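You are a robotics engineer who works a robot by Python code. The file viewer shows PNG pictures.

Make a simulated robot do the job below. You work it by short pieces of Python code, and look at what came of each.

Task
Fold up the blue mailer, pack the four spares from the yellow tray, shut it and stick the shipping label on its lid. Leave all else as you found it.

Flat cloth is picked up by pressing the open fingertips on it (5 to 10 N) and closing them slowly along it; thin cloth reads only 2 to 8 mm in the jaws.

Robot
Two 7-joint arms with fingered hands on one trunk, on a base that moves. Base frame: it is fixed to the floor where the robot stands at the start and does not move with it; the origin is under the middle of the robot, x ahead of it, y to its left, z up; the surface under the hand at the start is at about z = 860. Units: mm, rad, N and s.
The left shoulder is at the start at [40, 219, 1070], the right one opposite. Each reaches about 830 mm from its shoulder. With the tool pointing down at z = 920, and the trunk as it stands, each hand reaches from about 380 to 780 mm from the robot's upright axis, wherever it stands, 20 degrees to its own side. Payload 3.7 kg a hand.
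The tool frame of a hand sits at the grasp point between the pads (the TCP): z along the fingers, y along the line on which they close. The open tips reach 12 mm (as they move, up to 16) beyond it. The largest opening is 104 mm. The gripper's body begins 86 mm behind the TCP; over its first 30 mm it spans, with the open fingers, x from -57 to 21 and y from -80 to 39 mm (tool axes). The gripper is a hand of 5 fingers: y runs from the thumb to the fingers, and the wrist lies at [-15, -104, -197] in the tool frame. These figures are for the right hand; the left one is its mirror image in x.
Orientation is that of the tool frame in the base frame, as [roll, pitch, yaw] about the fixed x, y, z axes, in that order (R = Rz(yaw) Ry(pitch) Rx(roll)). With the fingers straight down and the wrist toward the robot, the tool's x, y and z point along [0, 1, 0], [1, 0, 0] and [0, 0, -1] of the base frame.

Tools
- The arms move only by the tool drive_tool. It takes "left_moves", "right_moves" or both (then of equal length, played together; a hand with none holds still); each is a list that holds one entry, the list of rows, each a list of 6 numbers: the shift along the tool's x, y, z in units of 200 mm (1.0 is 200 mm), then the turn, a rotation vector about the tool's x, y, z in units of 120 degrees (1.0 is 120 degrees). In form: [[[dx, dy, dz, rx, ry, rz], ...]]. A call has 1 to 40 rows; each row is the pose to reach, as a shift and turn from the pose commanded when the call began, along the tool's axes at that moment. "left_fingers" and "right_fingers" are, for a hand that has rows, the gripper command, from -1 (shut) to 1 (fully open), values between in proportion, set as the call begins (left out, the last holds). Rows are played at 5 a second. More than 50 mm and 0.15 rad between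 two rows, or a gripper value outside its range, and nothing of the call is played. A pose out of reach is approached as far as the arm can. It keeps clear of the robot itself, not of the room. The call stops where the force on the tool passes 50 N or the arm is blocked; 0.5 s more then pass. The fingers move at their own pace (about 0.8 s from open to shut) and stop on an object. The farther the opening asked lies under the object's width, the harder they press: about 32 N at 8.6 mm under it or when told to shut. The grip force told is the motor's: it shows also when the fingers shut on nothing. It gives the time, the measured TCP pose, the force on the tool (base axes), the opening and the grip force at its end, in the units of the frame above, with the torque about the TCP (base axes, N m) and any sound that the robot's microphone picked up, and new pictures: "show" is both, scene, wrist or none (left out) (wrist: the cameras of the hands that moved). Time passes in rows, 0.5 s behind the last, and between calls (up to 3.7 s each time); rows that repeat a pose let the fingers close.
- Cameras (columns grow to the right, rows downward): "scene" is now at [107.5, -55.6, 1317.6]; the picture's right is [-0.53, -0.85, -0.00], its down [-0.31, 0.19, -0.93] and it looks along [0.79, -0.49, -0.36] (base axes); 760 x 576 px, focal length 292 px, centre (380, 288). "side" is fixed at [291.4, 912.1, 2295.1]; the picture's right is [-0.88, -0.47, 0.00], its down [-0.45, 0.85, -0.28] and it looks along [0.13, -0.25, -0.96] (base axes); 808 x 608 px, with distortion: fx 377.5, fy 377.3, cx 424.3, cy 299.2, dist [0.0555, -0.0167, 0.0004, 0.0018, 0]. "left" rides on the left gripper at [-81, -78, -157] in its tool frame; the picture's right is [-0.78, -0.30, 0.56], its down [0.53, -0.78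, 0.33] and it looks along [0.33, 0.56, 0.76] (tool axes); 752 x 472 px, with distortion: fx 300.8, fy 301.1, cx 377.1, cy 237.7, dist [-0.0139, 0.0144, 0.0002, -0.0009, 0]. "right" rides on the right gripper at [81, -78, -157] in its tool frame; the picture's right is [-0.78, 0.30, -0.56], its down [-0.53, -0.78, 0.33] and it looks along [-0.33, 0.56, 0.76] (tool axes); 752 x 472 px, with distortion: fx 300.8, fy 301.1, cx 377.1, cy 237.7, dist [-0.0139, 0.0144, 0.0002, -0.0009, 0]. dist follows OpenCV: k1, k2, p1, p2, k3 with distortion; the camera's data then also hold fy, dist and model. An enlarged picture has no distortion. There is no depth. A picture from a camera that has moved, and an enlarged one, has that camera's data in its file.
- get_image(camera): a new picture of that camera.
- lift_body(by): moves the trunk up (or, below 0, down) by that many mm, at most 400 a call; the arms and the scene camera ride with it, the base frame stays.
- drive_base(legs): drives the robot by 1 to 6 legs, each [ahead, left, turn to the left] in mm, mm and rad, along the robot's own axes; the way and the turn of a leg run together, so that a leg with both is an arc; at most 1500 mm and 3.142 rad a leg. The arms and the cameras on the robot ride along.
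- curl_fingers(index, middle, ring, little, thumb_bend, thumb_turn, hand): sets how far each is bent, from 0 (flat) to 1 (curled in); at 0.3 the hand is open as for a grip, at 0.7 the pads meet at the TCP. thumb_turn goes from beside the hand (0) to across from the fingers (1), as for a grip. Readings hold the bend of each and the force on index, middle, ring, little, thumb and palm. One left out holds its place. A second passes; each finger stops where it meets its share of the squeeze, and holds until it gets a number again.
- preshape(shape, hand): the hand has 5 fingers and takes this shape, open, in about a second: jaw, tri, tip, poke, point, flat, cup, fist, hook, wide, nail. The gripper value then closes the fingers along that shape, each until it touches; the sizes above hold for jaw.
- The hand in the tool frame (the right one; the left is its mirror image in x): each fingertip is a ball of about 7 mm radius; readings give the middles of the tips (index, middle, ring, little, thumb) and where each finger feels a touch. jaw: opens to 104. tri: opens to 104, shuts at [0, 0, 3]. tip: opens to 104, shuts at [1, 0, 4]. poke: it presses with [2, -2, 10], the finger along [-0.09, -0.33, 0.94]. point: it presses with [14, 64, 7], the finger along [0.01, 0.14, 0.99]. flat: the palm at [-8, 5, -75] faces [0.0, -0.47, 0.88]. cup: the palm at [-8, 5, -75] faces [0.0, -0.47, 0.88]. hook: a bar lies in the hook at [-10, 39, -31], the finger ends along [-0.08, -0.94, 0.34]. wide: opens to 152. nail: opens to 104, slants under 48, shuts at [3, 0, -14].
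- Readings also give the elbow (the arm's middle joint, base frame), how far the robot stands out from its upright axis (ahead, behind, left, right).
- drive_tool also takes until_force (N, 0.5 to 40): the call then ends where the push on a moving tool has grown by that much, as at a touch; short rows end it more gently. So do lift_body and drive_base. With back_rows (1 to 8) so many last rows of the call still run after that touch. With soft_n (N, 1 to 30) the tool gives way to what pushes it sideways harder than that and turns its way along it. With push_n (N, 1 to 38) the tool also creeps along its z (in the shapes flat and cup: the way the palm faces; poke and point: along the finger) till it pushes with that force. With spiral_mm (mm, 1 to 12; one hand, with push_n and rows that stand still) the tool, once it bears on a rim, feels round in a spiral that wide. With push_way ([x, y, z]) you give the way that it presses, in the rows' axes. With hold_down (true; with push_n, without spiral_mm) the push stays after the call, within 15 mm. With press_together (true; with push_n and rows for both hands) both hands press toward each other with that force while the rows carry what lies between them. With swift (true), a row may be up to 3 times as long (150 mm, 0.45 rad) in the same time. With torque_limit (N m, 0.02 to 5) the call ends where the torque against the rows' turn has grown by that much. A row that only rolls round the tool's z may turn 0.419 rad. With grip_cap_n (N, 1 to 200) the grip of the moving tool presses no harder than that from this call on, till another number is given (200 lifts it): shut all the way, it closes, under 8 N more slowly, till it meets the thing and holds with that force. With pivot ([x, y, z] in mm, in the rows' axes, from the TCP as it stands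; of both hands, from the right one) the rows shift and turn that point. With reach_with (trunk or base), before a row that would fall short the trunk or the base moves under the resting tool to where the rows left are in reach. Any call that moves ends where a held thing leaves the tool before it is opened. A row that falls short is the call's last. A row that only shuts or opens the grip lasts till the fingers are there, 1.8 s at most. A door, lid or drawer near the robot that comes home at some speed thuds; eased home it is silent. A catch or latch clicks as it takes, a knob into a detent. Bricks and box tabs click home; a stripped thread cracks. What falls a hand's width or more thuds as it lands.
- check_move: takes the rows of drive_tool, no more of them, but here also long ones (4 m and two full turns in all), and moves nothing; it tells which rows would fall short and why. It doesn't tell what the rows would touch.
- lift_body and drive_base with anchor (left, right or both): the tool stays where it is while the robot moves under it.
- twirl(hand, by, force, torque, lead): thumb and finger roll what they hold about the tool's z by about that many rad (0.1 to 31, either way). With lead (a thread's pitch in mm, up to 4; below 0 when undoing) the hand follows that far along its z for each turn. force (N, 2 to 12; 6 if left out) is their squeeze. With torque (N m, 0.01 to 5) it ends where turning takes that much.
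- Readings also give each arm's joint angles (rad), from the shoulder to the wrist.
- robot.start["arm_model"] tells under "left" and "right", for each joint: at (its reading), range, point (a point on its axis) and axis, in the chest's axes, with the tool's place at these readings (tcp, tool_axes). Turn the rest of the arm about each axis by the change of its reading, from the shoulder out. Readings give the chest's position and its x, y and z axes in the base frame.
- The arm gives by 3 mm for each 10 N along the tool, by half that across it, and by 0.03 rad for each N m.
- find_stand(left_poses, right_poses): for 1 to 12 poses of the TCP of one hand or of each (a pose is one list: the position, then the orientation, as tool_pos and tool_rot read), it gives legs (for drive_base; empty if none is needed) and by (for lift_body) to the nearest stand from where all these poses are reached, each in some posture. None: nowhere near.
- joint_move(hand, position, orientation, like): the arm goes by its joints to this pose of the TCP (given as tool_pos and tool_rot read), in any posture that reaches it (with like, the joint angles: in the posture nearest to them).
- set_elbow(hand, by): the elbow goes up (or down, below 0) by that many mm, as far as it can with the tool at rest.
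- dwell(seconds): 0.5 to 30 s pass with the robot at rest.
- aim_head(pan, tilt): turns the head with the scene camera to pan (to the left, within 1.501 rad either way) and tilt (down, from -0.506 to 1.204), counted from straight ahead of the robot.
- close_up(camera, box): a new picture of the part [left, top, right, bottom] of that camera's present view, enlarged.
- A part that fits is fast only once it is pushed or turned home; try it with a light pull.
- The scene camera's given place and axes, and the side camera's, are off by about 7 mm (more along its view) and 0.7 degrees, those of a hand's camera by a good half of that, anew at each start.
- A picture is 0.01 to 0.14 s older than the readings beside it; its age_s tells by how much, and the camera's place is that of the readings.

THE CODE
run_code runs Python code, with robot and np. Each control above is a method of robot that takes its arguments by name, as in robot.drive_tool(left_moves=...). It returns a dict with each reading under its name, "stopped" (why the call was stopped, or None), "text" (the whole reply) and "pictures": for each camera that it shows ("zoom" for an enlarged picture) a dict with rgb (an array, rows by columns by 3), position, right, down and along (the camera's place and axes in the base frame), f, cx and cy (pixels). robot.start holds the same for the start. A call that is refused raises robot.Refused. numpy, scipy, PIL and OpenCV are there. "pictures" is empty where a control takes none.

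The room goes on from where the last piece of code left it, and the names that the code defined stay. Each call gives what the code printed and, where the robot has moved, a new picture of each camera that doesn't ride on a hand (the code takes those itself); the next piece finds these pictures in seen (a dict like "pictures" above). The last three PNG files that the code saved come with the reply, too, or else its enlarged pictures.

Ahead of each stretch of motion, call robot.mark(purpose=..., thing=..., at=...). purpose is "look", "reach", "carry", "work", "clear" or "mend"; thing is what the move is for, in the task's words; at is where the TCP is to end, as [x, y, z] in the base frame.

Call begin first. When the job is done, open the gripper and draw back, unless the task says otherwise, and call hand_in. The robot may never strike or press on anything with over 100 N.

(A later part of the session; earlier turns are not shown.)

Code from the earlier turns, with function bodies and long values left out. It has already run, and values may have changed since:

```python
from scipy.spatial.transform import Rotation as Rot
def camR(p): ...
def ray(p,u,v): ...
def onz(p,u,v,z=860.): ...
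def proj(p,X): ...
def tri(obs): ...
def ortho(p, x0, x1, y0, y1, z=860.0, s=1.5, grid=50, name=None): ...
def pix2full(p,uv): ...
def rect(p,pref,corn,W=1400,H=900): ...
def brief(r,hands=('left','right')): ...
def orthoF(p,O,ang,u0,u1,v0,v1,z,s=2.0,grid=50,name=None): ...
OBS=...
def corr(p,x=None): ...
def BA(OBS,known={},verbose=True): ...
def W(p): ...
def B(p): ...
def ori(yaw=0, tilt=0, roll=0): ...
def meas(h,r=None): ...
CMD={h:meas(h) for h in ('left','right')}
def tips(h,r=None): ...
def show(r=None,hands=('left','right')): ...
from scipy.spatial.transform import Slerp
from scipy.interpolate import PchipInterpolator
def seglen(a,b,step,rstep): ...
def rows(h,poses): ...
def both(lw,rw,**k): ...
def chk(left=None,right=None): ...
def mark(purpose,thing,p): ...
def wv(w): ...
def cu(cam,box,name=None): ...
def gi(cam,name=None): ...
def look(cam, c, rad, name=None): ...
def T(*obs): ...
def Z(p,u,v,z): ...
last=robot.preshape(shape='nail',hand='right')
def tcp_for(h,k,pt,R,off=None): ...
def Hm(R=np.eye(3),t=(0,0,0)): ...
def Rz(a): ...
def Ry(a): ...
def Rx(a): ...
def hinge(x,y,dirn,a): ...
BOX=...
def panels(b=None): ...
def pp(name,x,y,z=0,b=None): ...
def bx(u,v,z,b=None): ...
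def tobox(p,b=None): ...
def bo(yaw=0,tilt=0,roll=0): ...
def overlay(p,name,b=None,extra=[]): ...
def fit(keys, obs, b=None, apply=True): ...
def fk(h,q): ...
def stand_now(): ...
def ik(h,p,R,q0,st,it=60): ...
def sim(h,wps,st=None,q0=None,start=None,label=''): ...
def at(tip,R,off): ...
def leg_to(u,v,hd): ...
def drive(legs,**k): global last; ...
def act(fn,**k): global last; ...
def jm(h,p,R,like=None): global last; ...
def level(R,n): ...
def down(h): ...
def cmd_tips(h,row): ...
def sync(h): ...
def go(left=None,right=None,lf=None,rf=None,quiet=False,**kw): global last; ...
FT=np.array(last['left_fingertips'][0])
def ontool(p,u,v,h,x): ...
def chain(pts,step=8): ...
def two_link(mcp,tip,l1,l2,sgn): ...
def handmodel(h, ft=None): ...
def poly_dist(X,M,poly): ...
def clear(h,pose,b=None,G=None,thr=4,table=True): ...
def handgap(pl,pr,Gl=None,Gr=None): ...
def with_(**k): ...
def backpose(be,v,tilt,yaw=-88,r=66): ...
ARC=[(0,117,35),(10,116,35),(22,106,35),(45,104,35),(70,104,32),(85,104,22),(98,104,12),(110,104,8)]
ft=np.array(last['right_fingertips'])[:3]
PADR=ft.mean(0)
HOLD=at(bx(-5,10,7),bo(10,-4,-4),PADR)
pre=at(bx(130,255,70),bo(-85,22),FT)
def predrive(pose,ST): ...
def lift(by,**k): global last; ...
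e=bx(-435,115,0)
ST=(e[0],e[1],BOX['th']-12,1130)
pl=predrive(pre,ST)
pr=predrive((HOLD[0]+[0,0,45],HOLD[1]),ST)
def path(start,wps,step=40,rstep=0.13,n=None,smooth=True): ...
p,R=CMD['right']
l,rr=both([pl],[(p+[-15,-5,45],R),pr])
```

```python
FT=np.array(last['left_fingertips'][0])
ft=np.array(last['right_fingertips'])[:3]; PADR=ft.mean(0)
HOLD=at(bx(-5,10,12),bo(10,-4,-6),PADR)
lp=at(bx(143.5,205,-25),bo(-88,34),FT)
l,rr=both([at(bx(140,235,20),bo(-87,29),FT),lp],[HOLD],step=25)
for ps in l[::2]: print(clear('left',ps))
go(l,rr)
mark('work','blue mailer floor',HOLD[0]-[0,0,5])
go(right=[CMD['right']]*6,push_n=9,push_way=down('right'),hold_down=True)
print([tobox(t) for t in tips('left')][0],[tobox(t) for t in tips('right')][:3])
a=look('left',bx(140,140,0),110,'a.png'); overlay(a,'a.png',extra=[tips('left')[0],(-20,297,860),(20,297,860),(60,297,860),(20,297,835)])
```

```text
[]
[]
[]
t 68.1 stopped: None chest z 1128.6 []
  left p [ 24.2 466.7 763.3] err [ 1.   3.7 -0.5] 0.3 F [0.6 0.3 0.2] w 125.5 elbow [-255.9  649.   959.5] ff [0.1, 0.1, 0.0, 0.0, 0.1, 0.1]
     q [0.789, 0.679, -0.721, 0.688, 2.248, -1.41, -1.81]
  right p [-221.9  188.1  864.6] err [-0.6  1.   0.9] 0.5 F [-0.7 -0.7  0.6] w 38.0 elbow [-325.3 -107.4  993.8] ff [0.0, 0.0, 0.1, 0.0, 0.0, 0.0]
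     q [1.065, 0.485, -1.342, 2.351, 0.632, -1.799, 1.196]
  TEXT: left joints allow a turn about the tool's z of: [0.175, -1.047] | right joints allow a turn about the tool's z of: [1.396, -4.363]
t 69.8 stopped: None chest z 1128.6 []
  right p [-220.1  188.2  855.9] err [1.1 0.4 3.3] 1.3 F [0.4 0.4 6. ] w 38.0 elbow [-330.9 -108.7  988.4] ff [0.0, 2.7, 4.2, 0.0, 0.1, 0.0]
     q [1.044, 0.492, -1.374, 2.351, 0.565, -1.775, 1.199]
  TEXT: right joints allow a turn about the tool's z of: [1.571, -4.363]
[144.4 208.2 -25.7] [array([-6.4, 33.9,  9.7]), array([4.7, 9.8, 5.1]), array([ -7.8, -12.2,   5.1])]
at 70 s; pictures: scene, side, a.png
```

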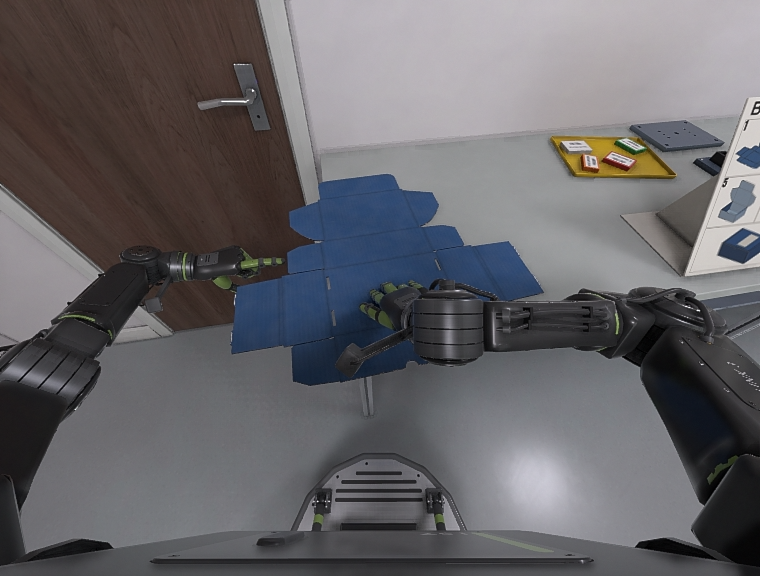

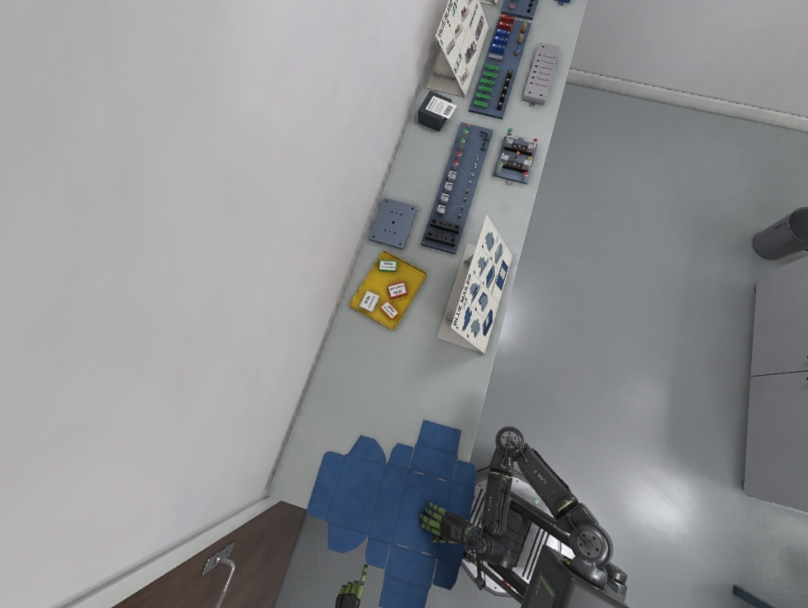

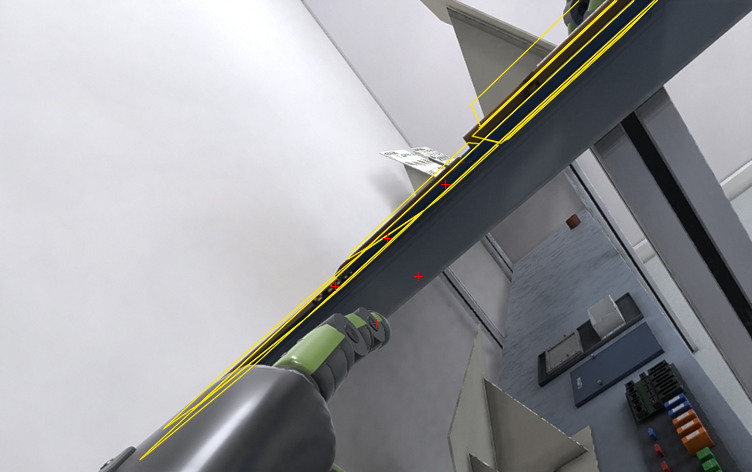

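```python
mark('work','blue mailer back wall',backpose(70,104,32)[0])
w_in=at(bx(143.5,118,-24),bo(-88,34),FT)
ps=path(CMD['left'],[w_in],step=18)
ps+=path(w_in,[backpose(0,117,34),backpose(10,116,34),backpose(22,107,34),backpose(35,104,34),backpose(48,104,34),backpose(60,104,33),backpose(70,104,31)],step=8)
print(len(ps)); chk(left=ps)
go(left=ps)
show(hands=['right'])
print(tobox(tips('left')[0]))
s1=look('scene',bx(100,0,100),300,'s1.png')
s2=look('side',bx(100,0,80),260,'s2.png')
```

```text
18
every row is in reach
left fingertips at the last pose, as now bent (base frame): [[225.0, 1336.0, 921.0], [218.0, 1443.0, 896.0], [230.0, 1452.0, 899.0], [241.0, 1456.0, 903.0], [209.0, 1438.0, 826.0]]
t 73.9 stopped: None chest z 1128.5 []
  left p [ -7.9 364.7 850. ] err [ 1.5  0.  -0.2] 0.6 F [ 3.1  0.8 -2.3] w 129.9 elbow [-271.   686.2  977.5] ff [3.7, 0.1, 0.0, 0.1, 0.0, 0.0]
     q [0.782, 0.813, -0.815, 1.347, 2.173, -1.038, -1.328]
  TEXT: left joints allow a turn about the tool's z of: [1.92, -0.698]
t 73.9 stopped: None chest z 1128.5 []
  right p [-218.9  186.9  860.8] err [ 2.2 -0.9  8.2] 1.9 F [-2.4 -0.7 10. ] w 38.1 elbow [-330.8 -112.5  990.1] ff [0.0, 8.7, 0.0, 0.0, 0.0, 0.0]
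     q [1.049, 0.494, -1.363, 2.363, 0.567, -1.782, 1.201]
  TEXT: left joints allow a turn about the tool's z of: [1.92, -0.698]
[103.4 103.7  63.6]
at 74 s; pictures: scene, side, s1.png, s2.png
```

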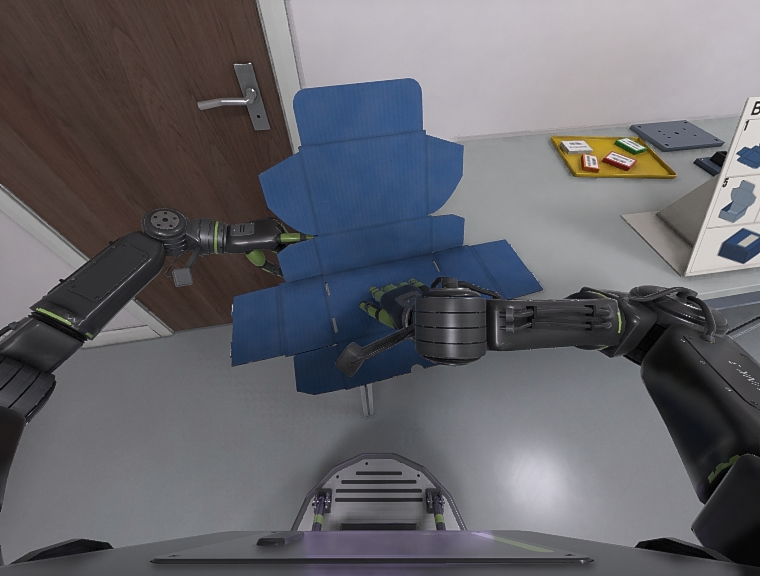

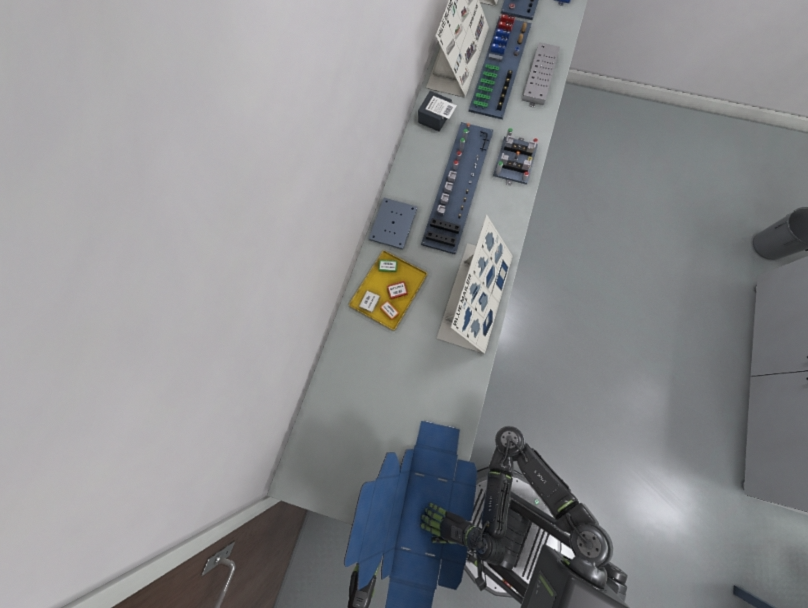

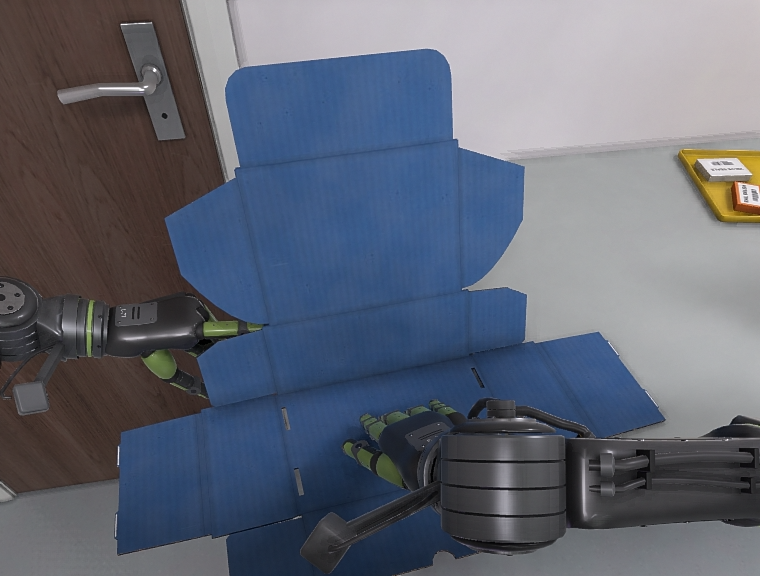

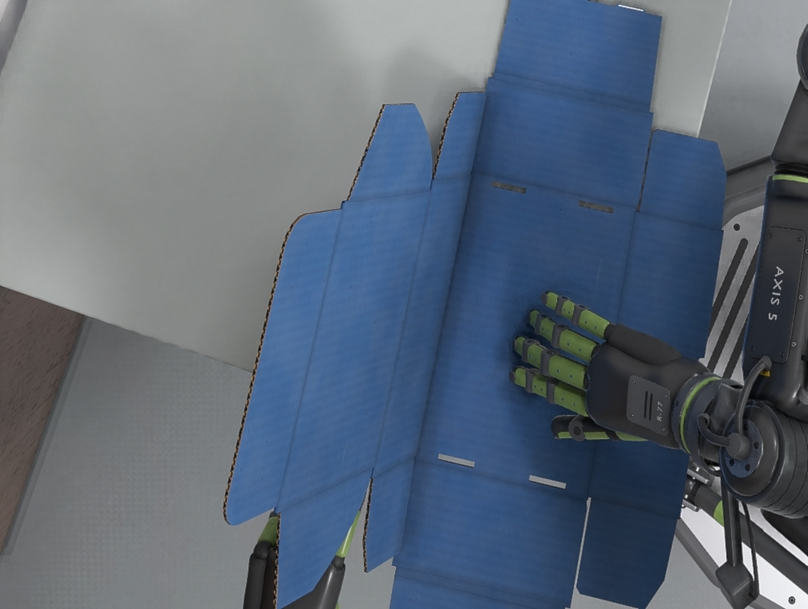

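```python
_pan=panels
BOX.update(z=0.,rx=0.,ry=0.)
def panels(b=None):
    b=b or BOX; P=_pan(b)
    if b.get('z',0) or b.get('rx',0) or b.get('ry',0):
        M0=P['base'][0]; D=M0@Hm(Rx(b['rx'])@Ry(b['ry']),(0,0,b['z']))@np.linalg.inv(M0)
        P={k:(D@M,poly) for k,(M,poly) in P.items()}
    return P
ob=[(s2,509,187,'base',40.3,-111.6),(s2,596,206,'base',-40.3,-111.6),(s2,457,460,'base',40.3,111.6),(s2,547,482,'base',-40.3,111.6),
(s1,286,418,'base',40.3,111.6),(s1,299,481,'base',-40.3,111.6),(s1,478,377,'base',40.3,-111.6),
(s1,235,168,'lid',150.5,107.4),(s1,457,139,'lid',150.5,-107.4),(s2,342,203,'lid',150.5,-107.4),(s2,275,509,'lid',150.5,107.4),
(s1,469,290,'back',80,-115.5),(s1,262,327,'back',80,115.5),(s2,432,181,'back',80,-115.5),(s2,371,477,'back',80,115.5),
(s1,197,358,'eBL',71.5,-61.5),(s1,526,294,'eBR',71.5,61.5),(s1,165,217,'dL',71,-117.5),(s1,524,166,'dR',71,117.5),(s2,384,104,'dR',71,117.5),
(s1,599,332,'r2R',78.3,70.4),(s1,120,432,'r2L',78.3,-70.4),(s1,118,555,'r2L',78.3,70.4)]
fit(['u','v','th','z','rx','ry','back','lid','eBL','dL','sL','sR'],ob)
overlay(s1,'o1.png'); overlay(s2,'o2.png')
```

```text
{'u': -128.9, 'v': 193.5, 'th': 5.3, 'z': 2.7, 'rx': 0.2, 'ry': 0.3, 'back': 67.1, 'lid': -0.3, 'eBL': 0.5, 'dL': -6.5, 'sL': -0.4, 'sR': -0.1} res mm [1.  1.1 1.3 0.5 1.  0.9 0.9 0.7 2.2 1.3 3.  0.3 1.3 1.7 0.9 0.  1.8 0.5 1.4 1.2 0.2 0.6 1. ]
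at 74 s; pictures: o1.png, o2.png
```

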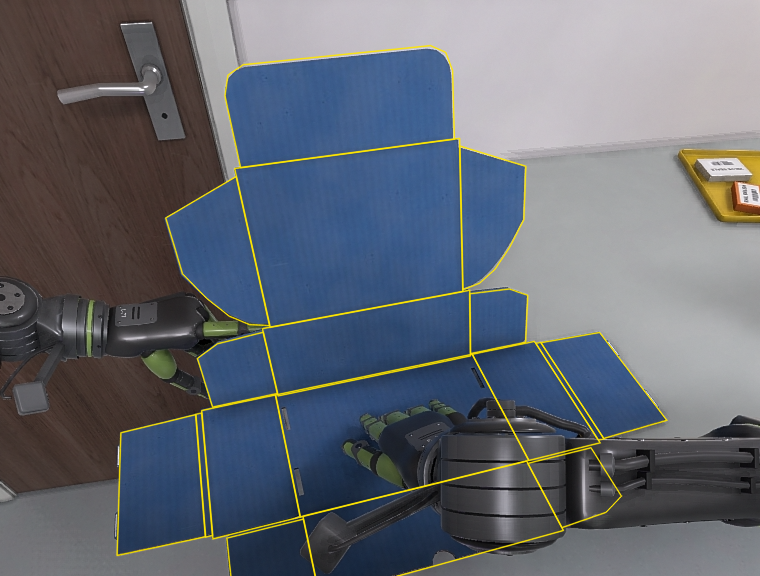

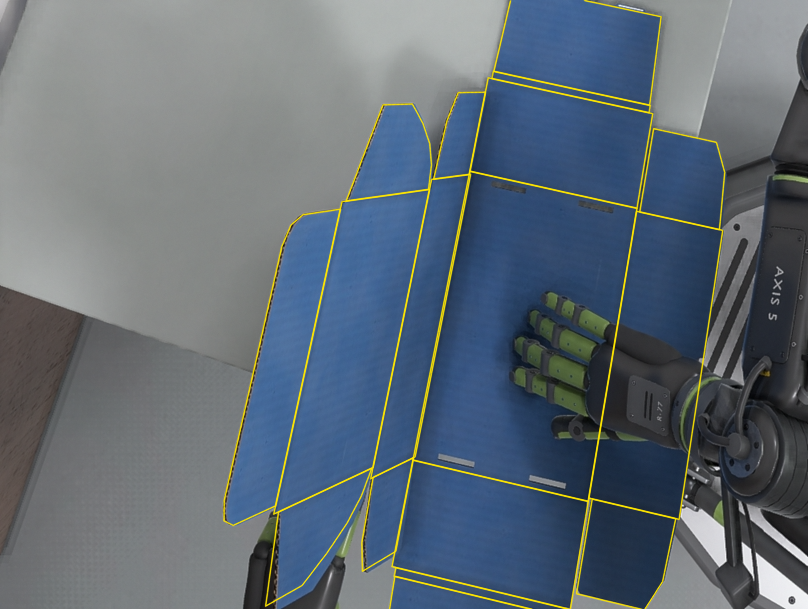

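```python
BOX.update(z=0,rx=0,ry=0,lid=0,dL=0,eBL=0,sL=0,sR=0)
print(tobox(tips('left')[0]),last['left_fingertips'][0])
go(right=[CMD['right']]*4,push_n=15,push_way=down('right'),hold_down=True)
FT=np.array([-12.0,95.3,-24.9])
A2=[(68,95,31,85),(72,82,30,108),(80,75,30,122),(90,75,30,125),(102,75,30,125)]
wps=[backpose(be,v,t,yaw=-90,r=r_) for be,v,t,r_ in A2]
for x,w in zip(A2,wps): print(x,clear('left',w,with_(back=x[0])),clear('right',CMD['right'],with_(back=x[0]+5),table=False),handgap(w,CMD['right']))
mark('work','blue mailer back wall',wps[-1][0])
ps=path(CMD['left'],wps,step=10); chk(left=ps)
go(left=ps); show(hands=['right'])
print(tobox(tips('left')[0]))
s1=look('scene',bx(50,0,130),320,'s1.png')
s2=look('side',bx(50,0,80),260,'s2.png')
```

```text
[116.3  91.   63.6] [-19.1, 98.2, -29.6]
t 75.4 stopped: None chest z 1128.5 []
  right p [-216.8  186.4  855.5] err [ 4.4 -0.9  7.5] 2.7 F [ 0.3 -0.9 11.6] w 38.4 elbow [-331.9 -110.6  983.5] ff [0.1, 8.3, 4.2, 0.0, 0.1, 0.0]
     q [1.037, 0.497, -1.379, 2.356, 0.531, -1.772, 1.203]
  TEXT: right joints allow a turn about the tool's z of: [1.571, -4.363]
(68, 95, 31, 85) ['index-back -2', 'index-lid -8', 'index-dL -8'] ['index-base -6', 'middle-base -8', 'ring-base -8'] (134, 'index', 'index')
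(72, 82, 30, 108) ['index-lid -8', 'index-dL -7', 'palm-dL -1'] ['index-base -6', 'middle-base -8', 'ring-base -8'] (144, 'index', 'index')
(80, 75, 30, 122) ['index-lid -7', 'index-dL -6', 'palm-dL -5'] ['index-base -6', 'middle-base -8', 'ring-base -8'] (146, 'index', 'index')
(90, 75, 30, 125) ['index-lid -7', 'index-dL -5', 'palm-dL -2'] ['index-base -6', 'middle-base -8', 'ring-base -8'] (136, 'index', 'index')
(102, 75, 30, 125) ['index-lid -6', 'index-dL -3', 'thumb-eBL -7', 'palm-dL 2'] ['index-base -6', 'middle-base -8', 'ring-base -8'] (118, 'index', 'index')
every row is in reach
left fingertips at the last pose, as now bent (base frame): [[166.0, 1300.0, 990.0], [161.0, 1410.0, 963.0], [173.0, 1419.0, 965.0], [184.0, 1424.0, 969.0], [151.0, 1406.0, 893.0]]
t 78.5 stopped: None chest z 1130.4 []
  left p [-71.9 344.7 917.1] err [-1.  -0.3  1.2] 0.3 F [ 0.6  0.2 -1.1] w 135.3 elbow [-295.   726.1 1009.1] ff [1.4, 0.0, 0.1, 0.0, 0.1, 0.0]
     q [0.782, 0.997, -0.826, 1.778, 2.089, -0.853, -1.002]
  TEXT: left joints allow a turn about the tool's z of: [2.618, -0.349]
t 78.5 stopped: None chest z 1130.4 []
  right p [-217.7  188.4  853.9] err [3.4 1.2 5.9] 3.5 F [-0.6  1.  16.8] w 38.4 elbow [-333.2 -111.8  983.7] ff [0.1, 10.5, 6.4, 0.0, 0.0, 0.0]
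     q [1.026, 0.503, -1.393, 2.36, 0.501, -1.751, 1.197]
  TEXT: left joints allow a turn about the tool's z of: [2.618, -0.349]
[ 62.8  73.1 138. ]
at 79 s; pictures: scene, side, s1.png, s2.png
```

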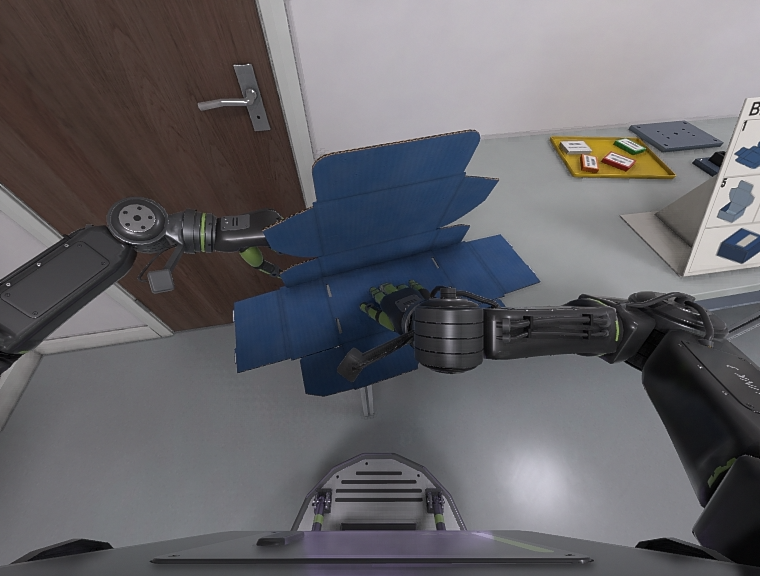

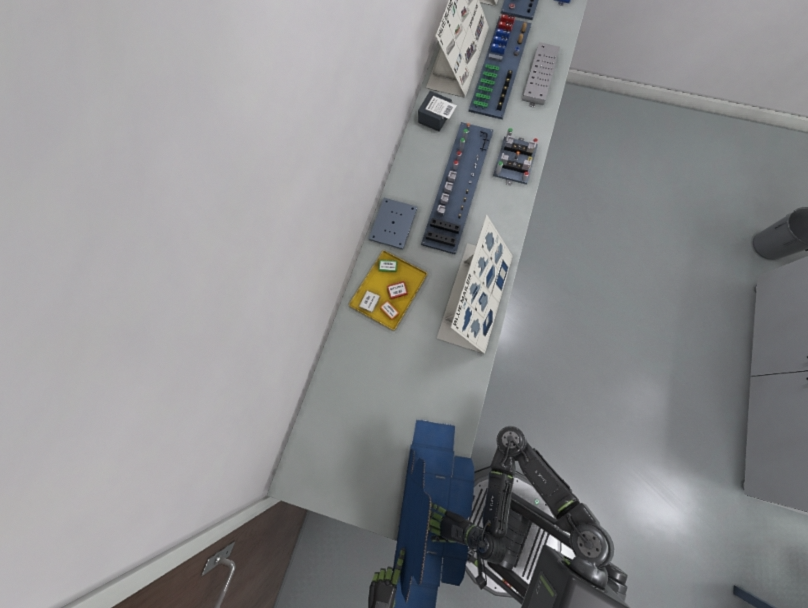

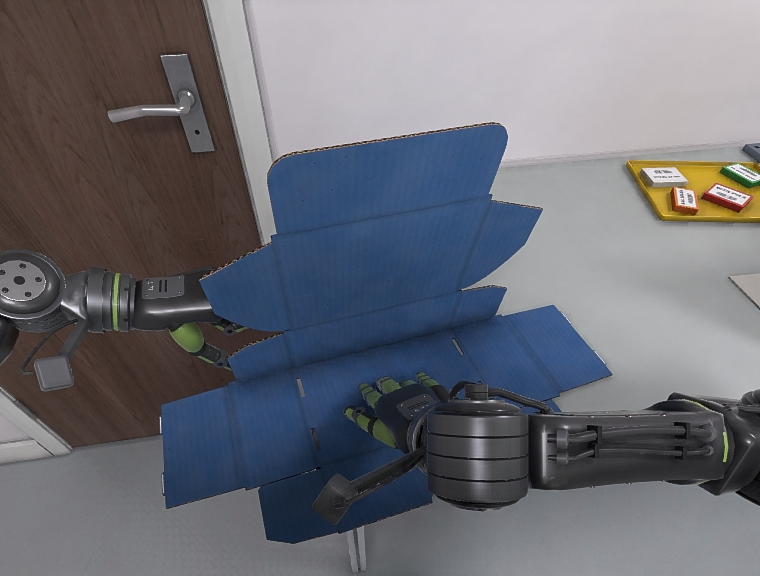

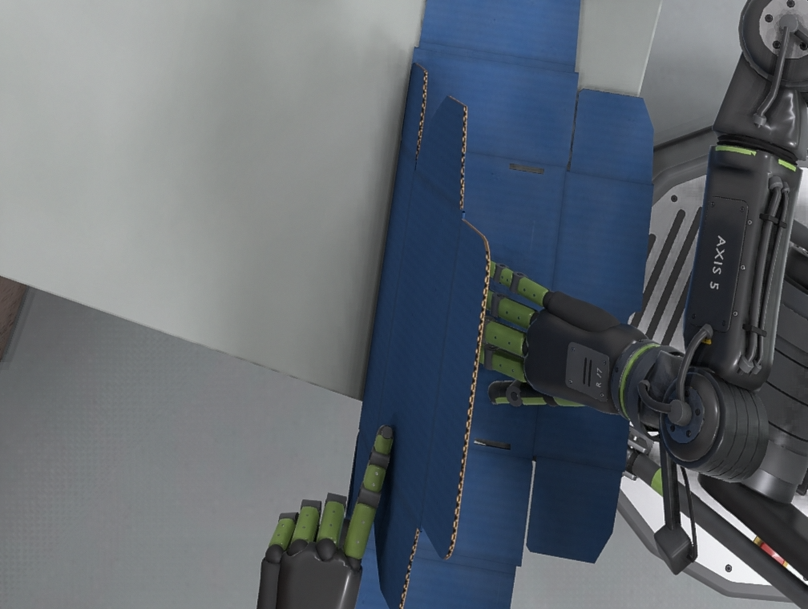

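```python
ob=[(s2,527,168,'base',-40.3,-111.6),(s2,493,444,'base',-40.3,111.6),(s2,643,98,'eFR',71.5,-61.5),(s2,595,563,'eFL',71.5,61.5),
(s1,301,387,'base',40.3,111.6),(s1,315,438,'base',-40.3,111.6),(s1,458,346,'base',40.3,-111.6),
(s1,271,236,'lid',150.5,107.4),(s1,492,194,'lid',150.5,-107.4),(s2,465,211,'lid',150.5,-107.4),
(s1,462,289,'back',80,-115.5),(s1,280,334,'back',80,115.5),
(s1,227,357,'eBL',71.5,-61.5),(s1,505,288,'eBR',71.5,61.5),(s1,200,279,'dL',71,-117.5),(s1,542,208,'dR',71,117.5),(s2,467,108,'dR',71,117.5),
(s1,554,305,'r2R',78.3,70.4),(s1,611,373,'r2R',78.3,-70.4),(s1,162,405,'r2L',78.3,-70.4),(s1,166,508,'r2L',78.3,70.4)]
fit(['u','v','th','back','lid','eBL','dL'],ob)
print(tobox(tips('left')[0]),last['left_fingertips'][0])
p,R=CMD['left']
go(left=path(CMD['left'],[(p+Rz(BOX['th'])@[42,8,0],R)],step=11))
print(tobox(tips('left')[0]),last['left_fingertips'][0])
s1=look('scene',bx(50,0,130),320,'s1.png')
s2=look('side',bx(50,0,80),260,'s2.png')
```

```text
{'u': -126.2, 'v': 190.2, 'th': 8.3, 'back': 96.9, 'lid': 8.5, 'eBL': 0.4, 'dL': -7.3} res mm [ 1.6  2.   1.3  2.6  1.6  2.6  1.6  9.5  9.7 12.3  3.4  4.2  0.5  3.1  1.1  8.6 12.1  1.   3.9  0.9  0.5]
[ 64.3  73.5 138. ] [-8.3, 104.5, -35.9]
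t 80.8 stopped: None chest z 1128.5 []
  left p [-31.  358.8 916.1] err [ 0.  -0.2  0.1] 0.4 F [ 0.5  1.1 -0.7] w 125.0 elbow [-275.5  710.4 1005.7] ff [0.2, 0.0, 0.0, 0.0, 0.0, 0.4]
     q [0.848, 0.932, -0.831, 1.587, 2.14, -0.958, -1.1]
  TEXT: left joints allow a turn about the tool's z of: [2.269, -0.524]
[112.1  82.2 123.9] [-2.7, 97.1, -25.0]
at 81 s; pictures: scene, side, s1.png, s2.png
```

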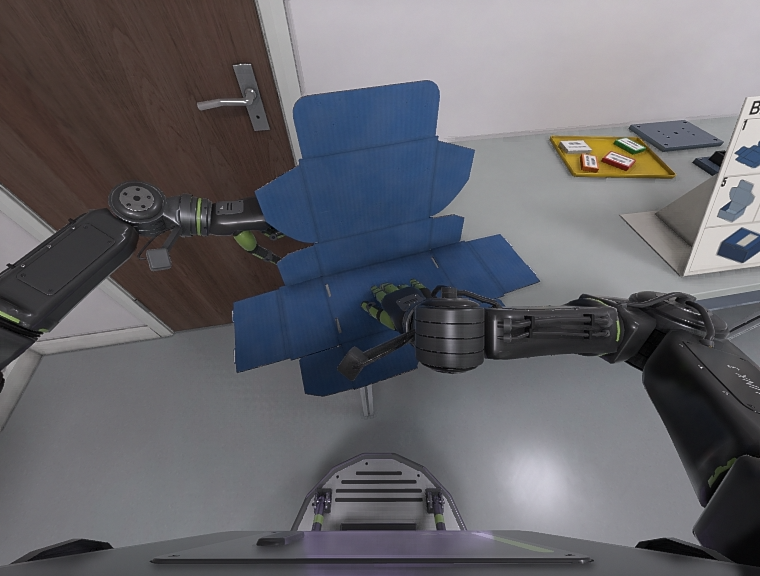

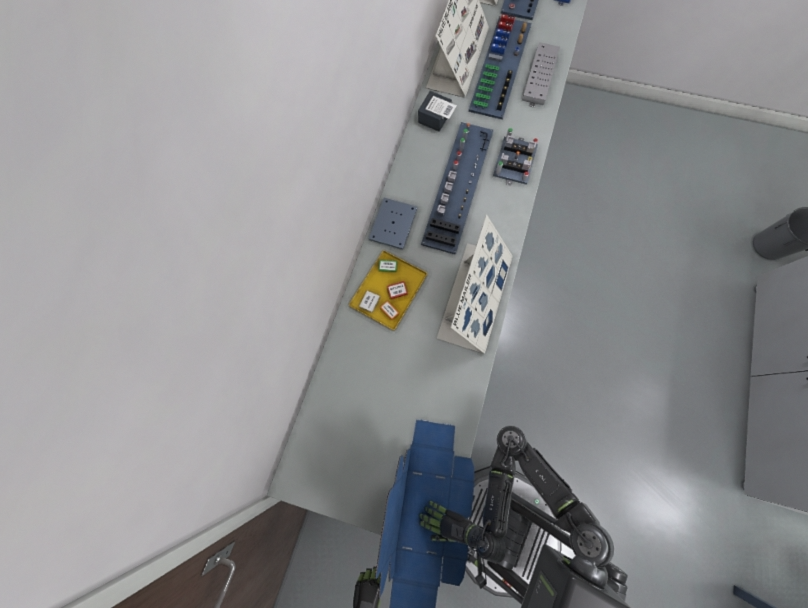

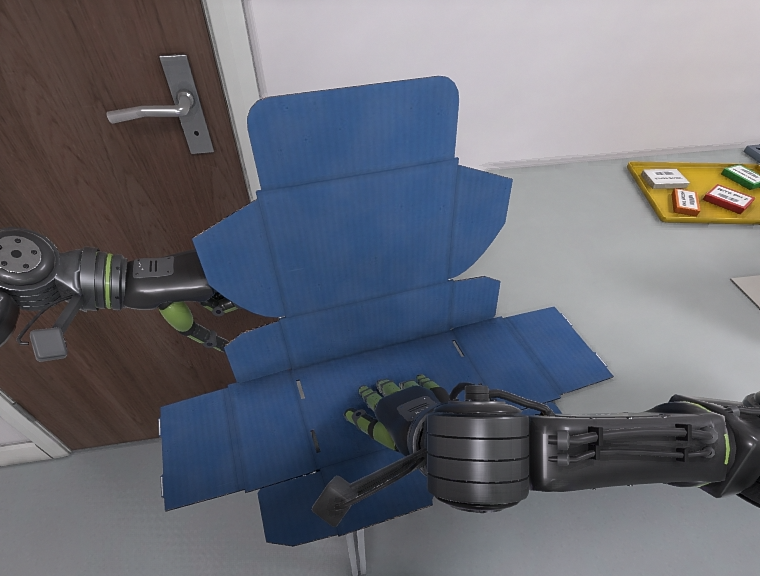

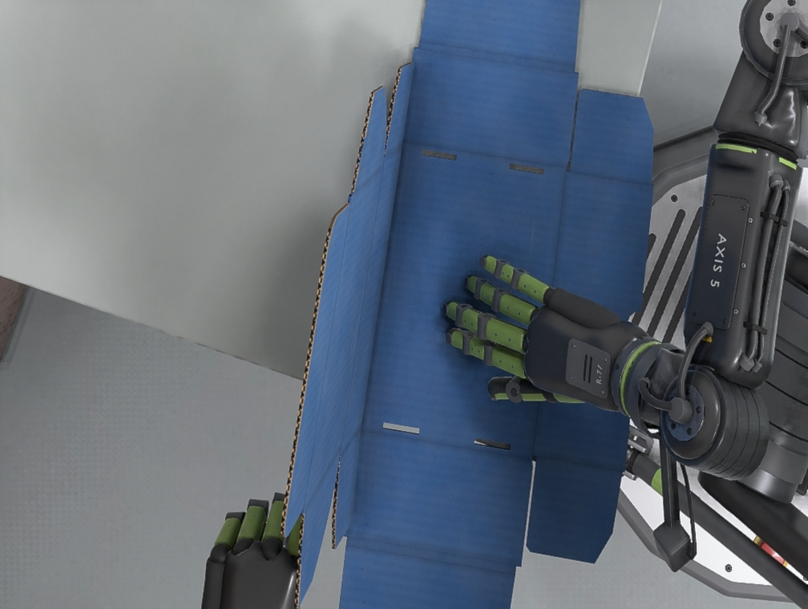

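```python
ob=[(s2,527,168,'base',-40.3,-111.6),(s2,493,444,'base',-40.3,111.6),(s2,439,155,'base',40.3,-111.6),(s2,401,428,'base',40.3,111.6),(s2,643,98,'eFR',71.5,-61.5),(s2,595,563,'eFL',71.5,61.5),
(s1,301,389,'base',40.3,111.6),(s1,315,440,'base',-40.3,111.6),(s1,459,348,'base',40.3,-111.6),
(s1,257,192,'lid',150.5,107.4),(s1,459,157,'lid',150.5,-107.4),(s2,349,203,'lid',150.5,-107.4),
(s1,452,279,'back',80,-115.5),(s1,279,318,'back',80,115.5),(s2,338,459,'back',80,115.5),(s2,388,148,'back',80,-115.5),
(s1,224,346,'eBL',71.5,-61.5),(s1,501,281,'eBR',71.5,61.5),(s1,192,238,'dL',71,-117.5),(s1,512,178,'dR',71,117.5),(s2,374,90,'dR',71,117.5),
(s1,555,307,'r2R',78.3,70.4),(s1,613,376,'r2R',78.3,-70.4),(s1,160,407,'r2L',78.3,-70.4),(s1,165,511,'r2L',78.3,70.4)]
fit(['u','v','th','back','lid','eBL','dL','dR'],ob)
overlay(s1,'o1.png'); overlay(s2,'o2.png')
print(clear('left',meas('left'),thr=15))
```

```text
{'u': -126.0, 'v': 189.8, 'th': 8.4, 'back': 80.6, 'lid': 2.9, 'eBL': -3.6, 'dL': -7.2, 'dR': 0.4} res mm [1.7 1.9 0.6 0.8 1.5 2.4 1.6 2.8 1.4 3.7 4.3 6.4 4.8 5.  2.8 8.  0.  2.6 0.3 5.5 4.1 0.8 1.6 0.7 0.1]
['index-lid 5', 'index-dL -8', 'middle-dL 12', 'palm-dL -6']
at 81 s; pictures: o1.png, o2.png
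```

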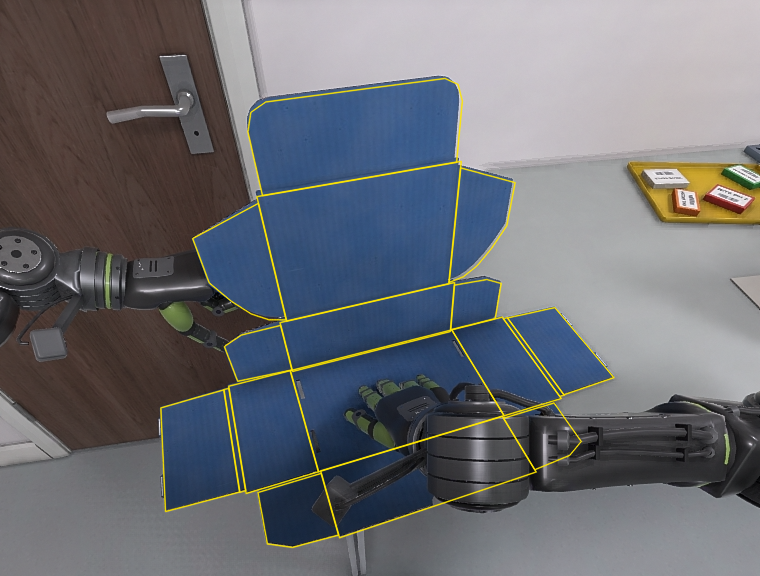

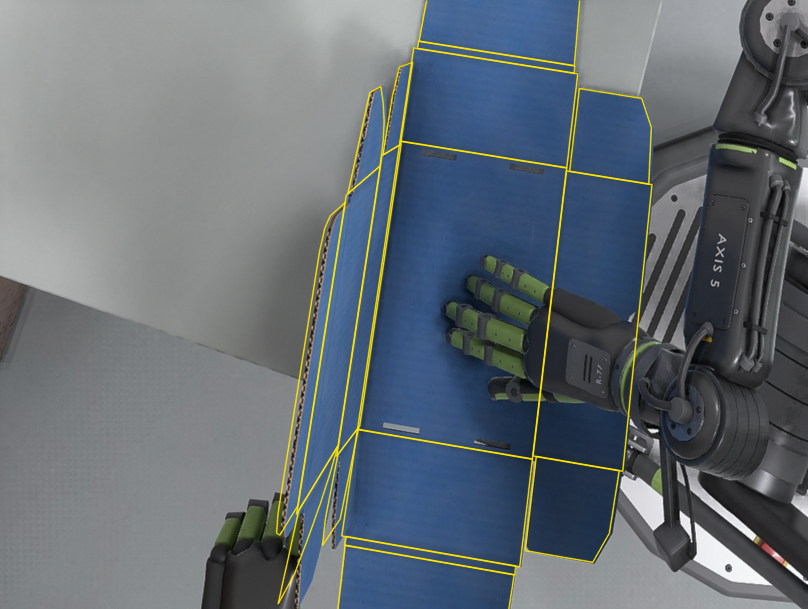

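```python
BOX.update(back=81,lid=0,eBL=0,dL=0,dR=0)
wps=[backpose(88,75,28,-95,125),backpose(100,75,26,-95,125),backpose(112,75,24,-95,125)]
for be,w in zip((88,100,110),wps): print(clear('left',w,with_(back=be)),clear('right',meas('right'),with_(back=be+3),table=False),handgap(w,CMD['right']))
back_w=[backpose(92,90,20,-95,122),at(bx(104,150,90),bo(-92,8),FT),at(bx(100,172,48),bo(-90,-3),FT)]
ps=path(CMD['left'],wps,step=11)+[wps[-1]]+path(wps[-1],back_w,step=22)
for w in path(wps[-1],back_w,step=22)[2:]: print(clear('left',w,with_(back=90)))
chk(left=ps)
```

```text
[] ['middle-base -1', 'ring-base -1'] (147, 'index', 'index')
[] ['middle-base -1', 'ring-base -1'] (129, 'index', 'index')
['thumb-eBL -6'] ['middle-base -1', 'ring-base -1'] (108, 'index', 'index')
[]
[]
[]
[]
[]
[]
every row is in reach
left fingertips at the last pose, as now bent (base frame): [[167.0, 1399.0, 915.0], [160.0, 1509.0, 949.0], [172.0, 1516.0, 954.0], [184.0, 1519.0, 958.0], [138.0, 1540.0, 890.0]]
at 81 s; pictures: scene, side
```

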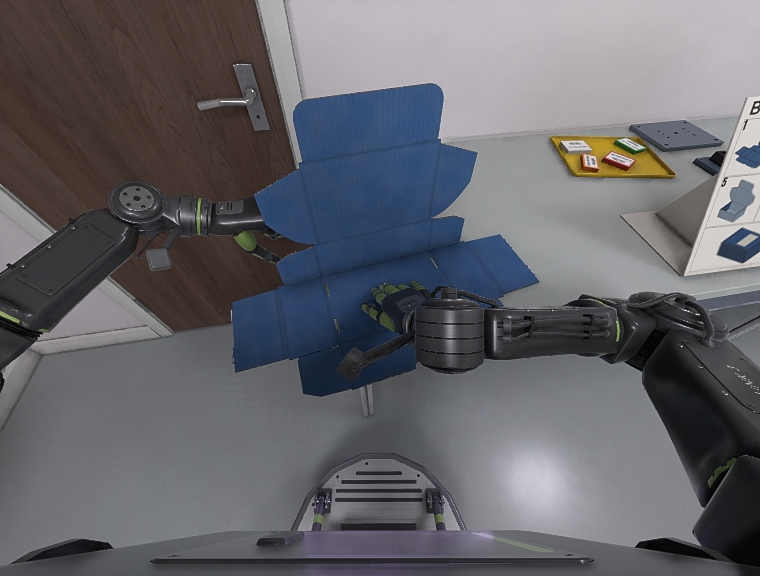

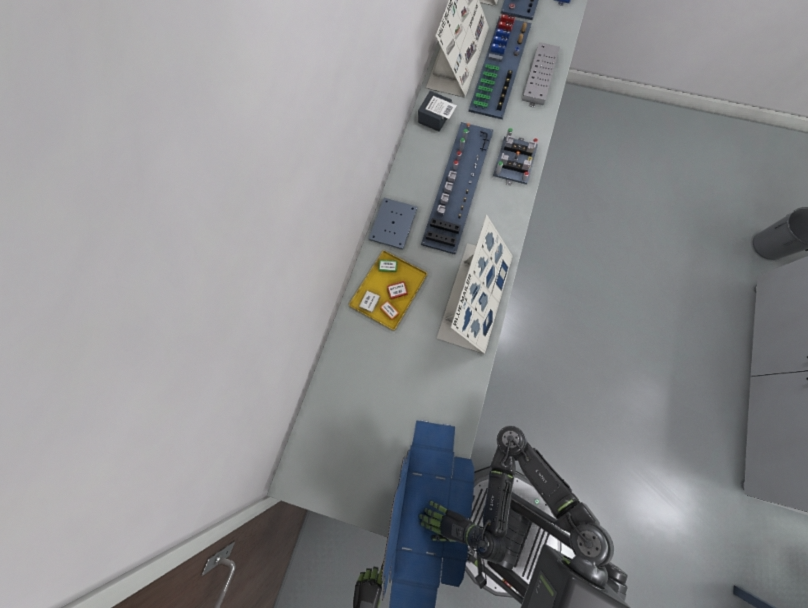

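```python
last_=last
s1=look('scene',bx(50,0,130),320,'s1.png')
s2=look('side',bx(50,0,80),260,'s2.png')
lc=gi('left','lc.png')
```

```text
at 81 s; pictures: s1.png, s2.png, lc.png
```

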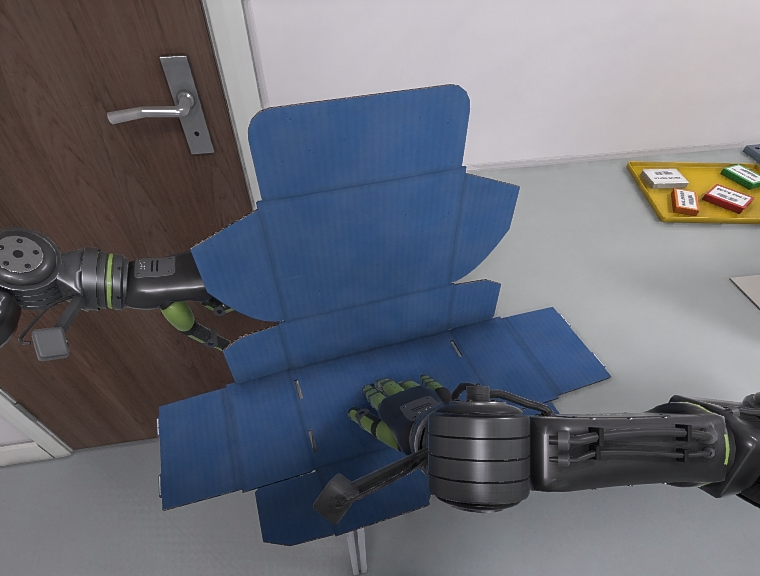

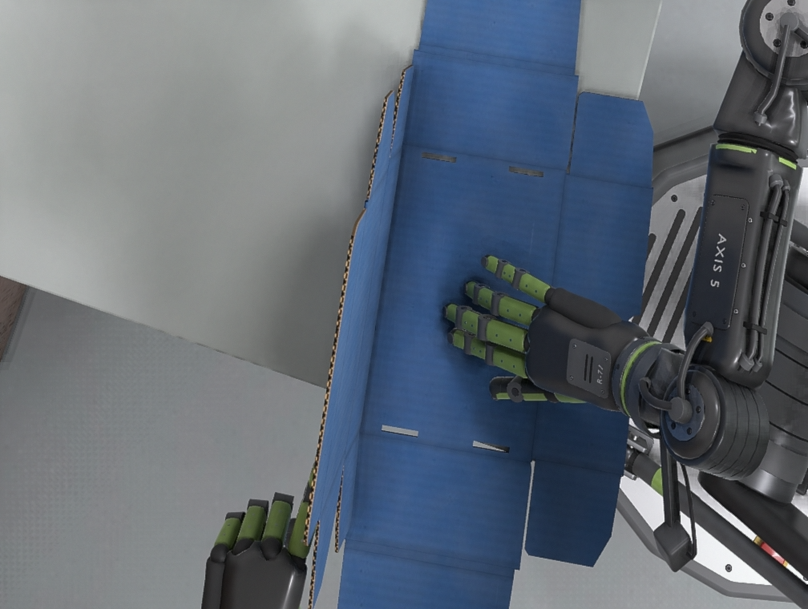

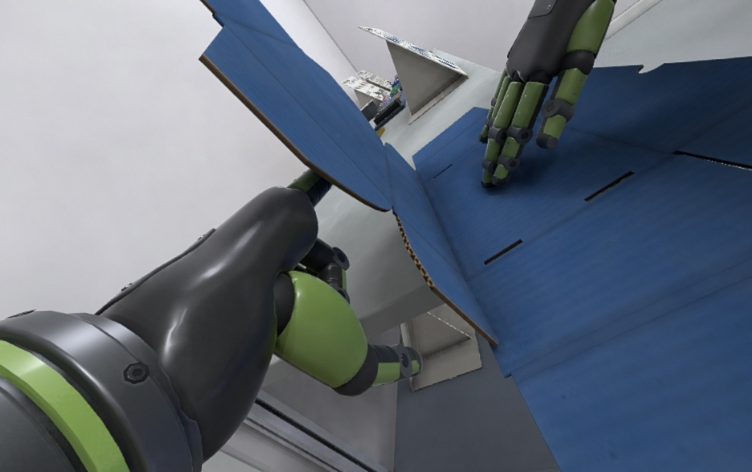

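```python
last=robot.get_image(camera='scene') if False else last
OBS.pop('notchR',None)
OBS.update({
'b_lidR':[(s1,466,167),(s2,366,202)],
'b_dustL':[(s1,191,248),(lc,200,58)],
'b_BearL':[(s1,222,352),(s2,336,550),(lc,432,287)],
'b_LF':[(s1,298,389),(s2,400,430),(lc,503,252)],
'b_LN':[(s1,312,440),(s2,491,447),(lc,609,186)],
'b_RF':[(s1,456,349),(s2,439,157)],
'b_bwL':[(s1,279,323),(lc,394,209)],
'b_dustR':[(s1,520,186),(s2,388,95)],
'b_BearR':[(s1,501,284),(s2,404,69)],
'b_thumbR':[(s1,356,415),(s2,501,390),(lc,547,139)],
'b_thumbL':[(s1,222,343),(lc,409,362)],
})
KN={'b_thumbR':(W(tips('right')[4]),2.5),'b_thumbL':(W(tips('left')[4]),2.0)}
Pz=lambda n,z,s:(W([0,0,z]),np.array([1e4,1e4,s]))
for n in ['slotRF','slotRN','slotLF','slotLN','b_LF','b_LN','b_RF']: KN[n]=Pz(n,861.8,1.5)
CAL,P=BA(OBS,KN)
for n in P:
    if n.startswith('b_'): print(n,B(P[n]))
print(tips('right')[4],tips('left')[4], 'slots0',B(np.mean([P[k] for k in P if k.startswith('slot')],0)))
ob=[(s2,526,171,'base',-40.3,-111.6),(s2,491,447,'base',-40.3,111.6),(s2,439,157,'base',40.3,-111.6),(s2,400,430,'base',40.3,111.6),(s2,594,566,'eFL',71.5,61.5),
(s1,298,389,'base',40.3,111.6),(s1,312,440,'base',-40.3,111.6),(s1,456,349,'base',40.3,-111.6),(lc,503,252,'base',40.3,111.6),(lc,609,186,'base',-40.3,111.6),
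(s1,256,203,'lid',150.5,107.4),(s1,466,167,'lid',150.5,-107.4),(s2,366,202,'lid',150.5,-107.4),
(s1,453,283,'back',80,-115.5),(s1,279,323,'back',80,115.5),(lc,394,209,'back',80,115.5),
(s1,222,352,'eBL',71.5,-61.5),(s2,336,550,'eBL',71.5,-61.5),(lc,432,287,'eBL',71.5,-61.5),(s1,501,284,'eBR',71.5,61.5),(s2,404,69,'eBR',71.5,61.5),(s1,191,248,'dL',71,-117.5),(lc,200,58,'dL',71,-117.5),(s1,520,186,'dR',71,117.5),(s2,388,95,'dR',71,117.5),
(s1,552,307,'r2R',78.3,70.4),(s1,610,376,'r2R',78.3,-70.4),(s1,159,406,'r2L',78.3,-70.4),(s1,162,510,'r2L',78.3,70.4)]
fit(['u','v','th','back','lid','eBL','dL','dR'],ob)
```

```text
rms 0.5398604045964486 max 2.7062402125766503
side [0.53, -3.65, -11.0, -0.25, -0.54, -0.31]
scene [2.93, -2.77, 22.41, -0.33, 0.01, 0.18]
left [-1.47, -1.07, -4.24, 0.6, -0.6, 0.37]
right [-0.21, 5.22, 4.28, -0.23, 0.05, -0.22]
sd first pt [1.1 1.1 1. ]
b_lidR [ -18.6   96.3 1090.9]
b_dustL [ -62.3  377.9 1059.2]
b_BearL [-72.3 385.4 923.9]
b_LF [-98.9 306.2 861.8]
b_LN [-178.9  295.4  862.7]
b_RF [-67.4  85.  861.5]
b_bwL [-58.2 314.9 943.3]
b_dustR [ -10.5   23.2 1058.7]
b_BearR [-14.9  15.2 922.5]
b_thumbR [-170.5  242.1  892.7]
b_thumbL [-34.7 395.3 892.9]
[-170.8  244.6  895.4] [-34.  392.8 892.6] slots0 [  3.6  -2.6 861.8]
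{'u': -123.1, 'v': 189.6, 'th': 8.2, 'back': 84.7, 'lid': 3.0, 'eBL': 2.9, 'dL': 0.9, 'dR': 0.7} res mm [0.5 0.7 0.3 0.4 1.7 1.1 2.  1.4 1.  0.7 0.6 1.1 1.  1.5 1.2 2.6 1.6 0.7 1.1 1.  1.2 0.9 0.5 1.4 2.7 0.7 1.3 0.2 1. ]
at 81 s; pictures: none, as the robot has not moved
```

```python
BOX.update(lid=3,eBL=2,dL=0,dR=0)
def earpose(k,e,R,off,t=54,s=46):
    sg={'eBL':-1,'eFR':-1,'eBR':1,'eFL':1}[k]
    return at(pp(k,t,sg*s,-8.6,with_(**{k:e})),R,off)
pre_w=[at(bx(108,140,100),bo(-93,10),FT),at(bx(102,170,52),bo(-90,-4),FT)]
E=[(0,-90),(25,-90),(50,-88),(75,-84),(90,-80),(104,-78)]
ew=[earpose('eBL',e,bo(y,-5),FT) for e,y in E]
for w in path(CMD['left'],pre_w,step=25): print(clear('left',w))
for (e,y),w in zip(E,ew): print(e,clear('left',w,with_(eBL=e)),handgap(w,meas('right')))
ps=path(CMD['left'],pre_w,step=25)+path(pre_w[-1],ew,step=12)
mark('work','blue mailer back left ear',ew[-1][0])
chk(left=ps); go(left=ps); show(hands=['right'])
print(tobox(tips('left')[0]),last['left_fingertips'][0])
s1=look('scene',bx(30,80,40),190,'s1.png')
s2=look('side',bx(30,50,40),190,'s2.png')
```

```text
[]
[]
[]
[]
[]
[]
0 [] (156, 'index', 'index')
25 [] (143, 'index', 'thumb')
50 [] (120, 'index', 'thumb')
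75 ['index-eBL 2'] (98, 'index', 'thumb')
90 ['index-eBL 0'] (87, 'index', 'thumb')
104 ['index-eBL -2'] (79, 'index', 'thumb')
every row is in reach
left fingertips at the last pose, as now bent (base frame): [[126.0, 1316.0, 917.0], [97.0, 1420.0, 954.0], [107.0, 1430.0, 959.0], [118.0, 1435.0, 963.0], [68.0, 1448.0, 896.0]]
t 86.1 stopped: None chest z 1129.3 []
  left p [-132.9  398.3  894.4] err [ 0.5 -0.  -1.1] 0.2 F [ 0.6 -1.2 -0.7] w 124.9 elbow [-287.2  738.9 1059.7] ff [0.0, 0.0, 0.0, 0.0, 0.0, 0.0]
     q [1.07, 1.093, -1.075, 2.133, 1.445, -1.169, -0.077]
  TEXT: left joints allow a turn about the tool's z of: [3.142, -2.618]
t 86.1 stopped: None chest z 1129.3 []
  right p [-216.5  189.3  853.8] err [4.7 2.  5.8] 3.4 F [ 1.6 -0.1 15.7] w 38.4 elbow [-335.7 -110.4  983.4] ff [0.0, 11.1, 5.5, 0.0, 0.1, 0.0]
     q [1.03, 0.499, -1.386, 2.358, 0.511, -1.756, 1.19]
  TEXT: left joints allow a turn about the tool's z of: [3.142, -2.618]
[ 27.7 109.8  48.4] [-12.6, 95.8, -25.3]
at 86 s; pictures: scene, side, s1.png, s2.png
```

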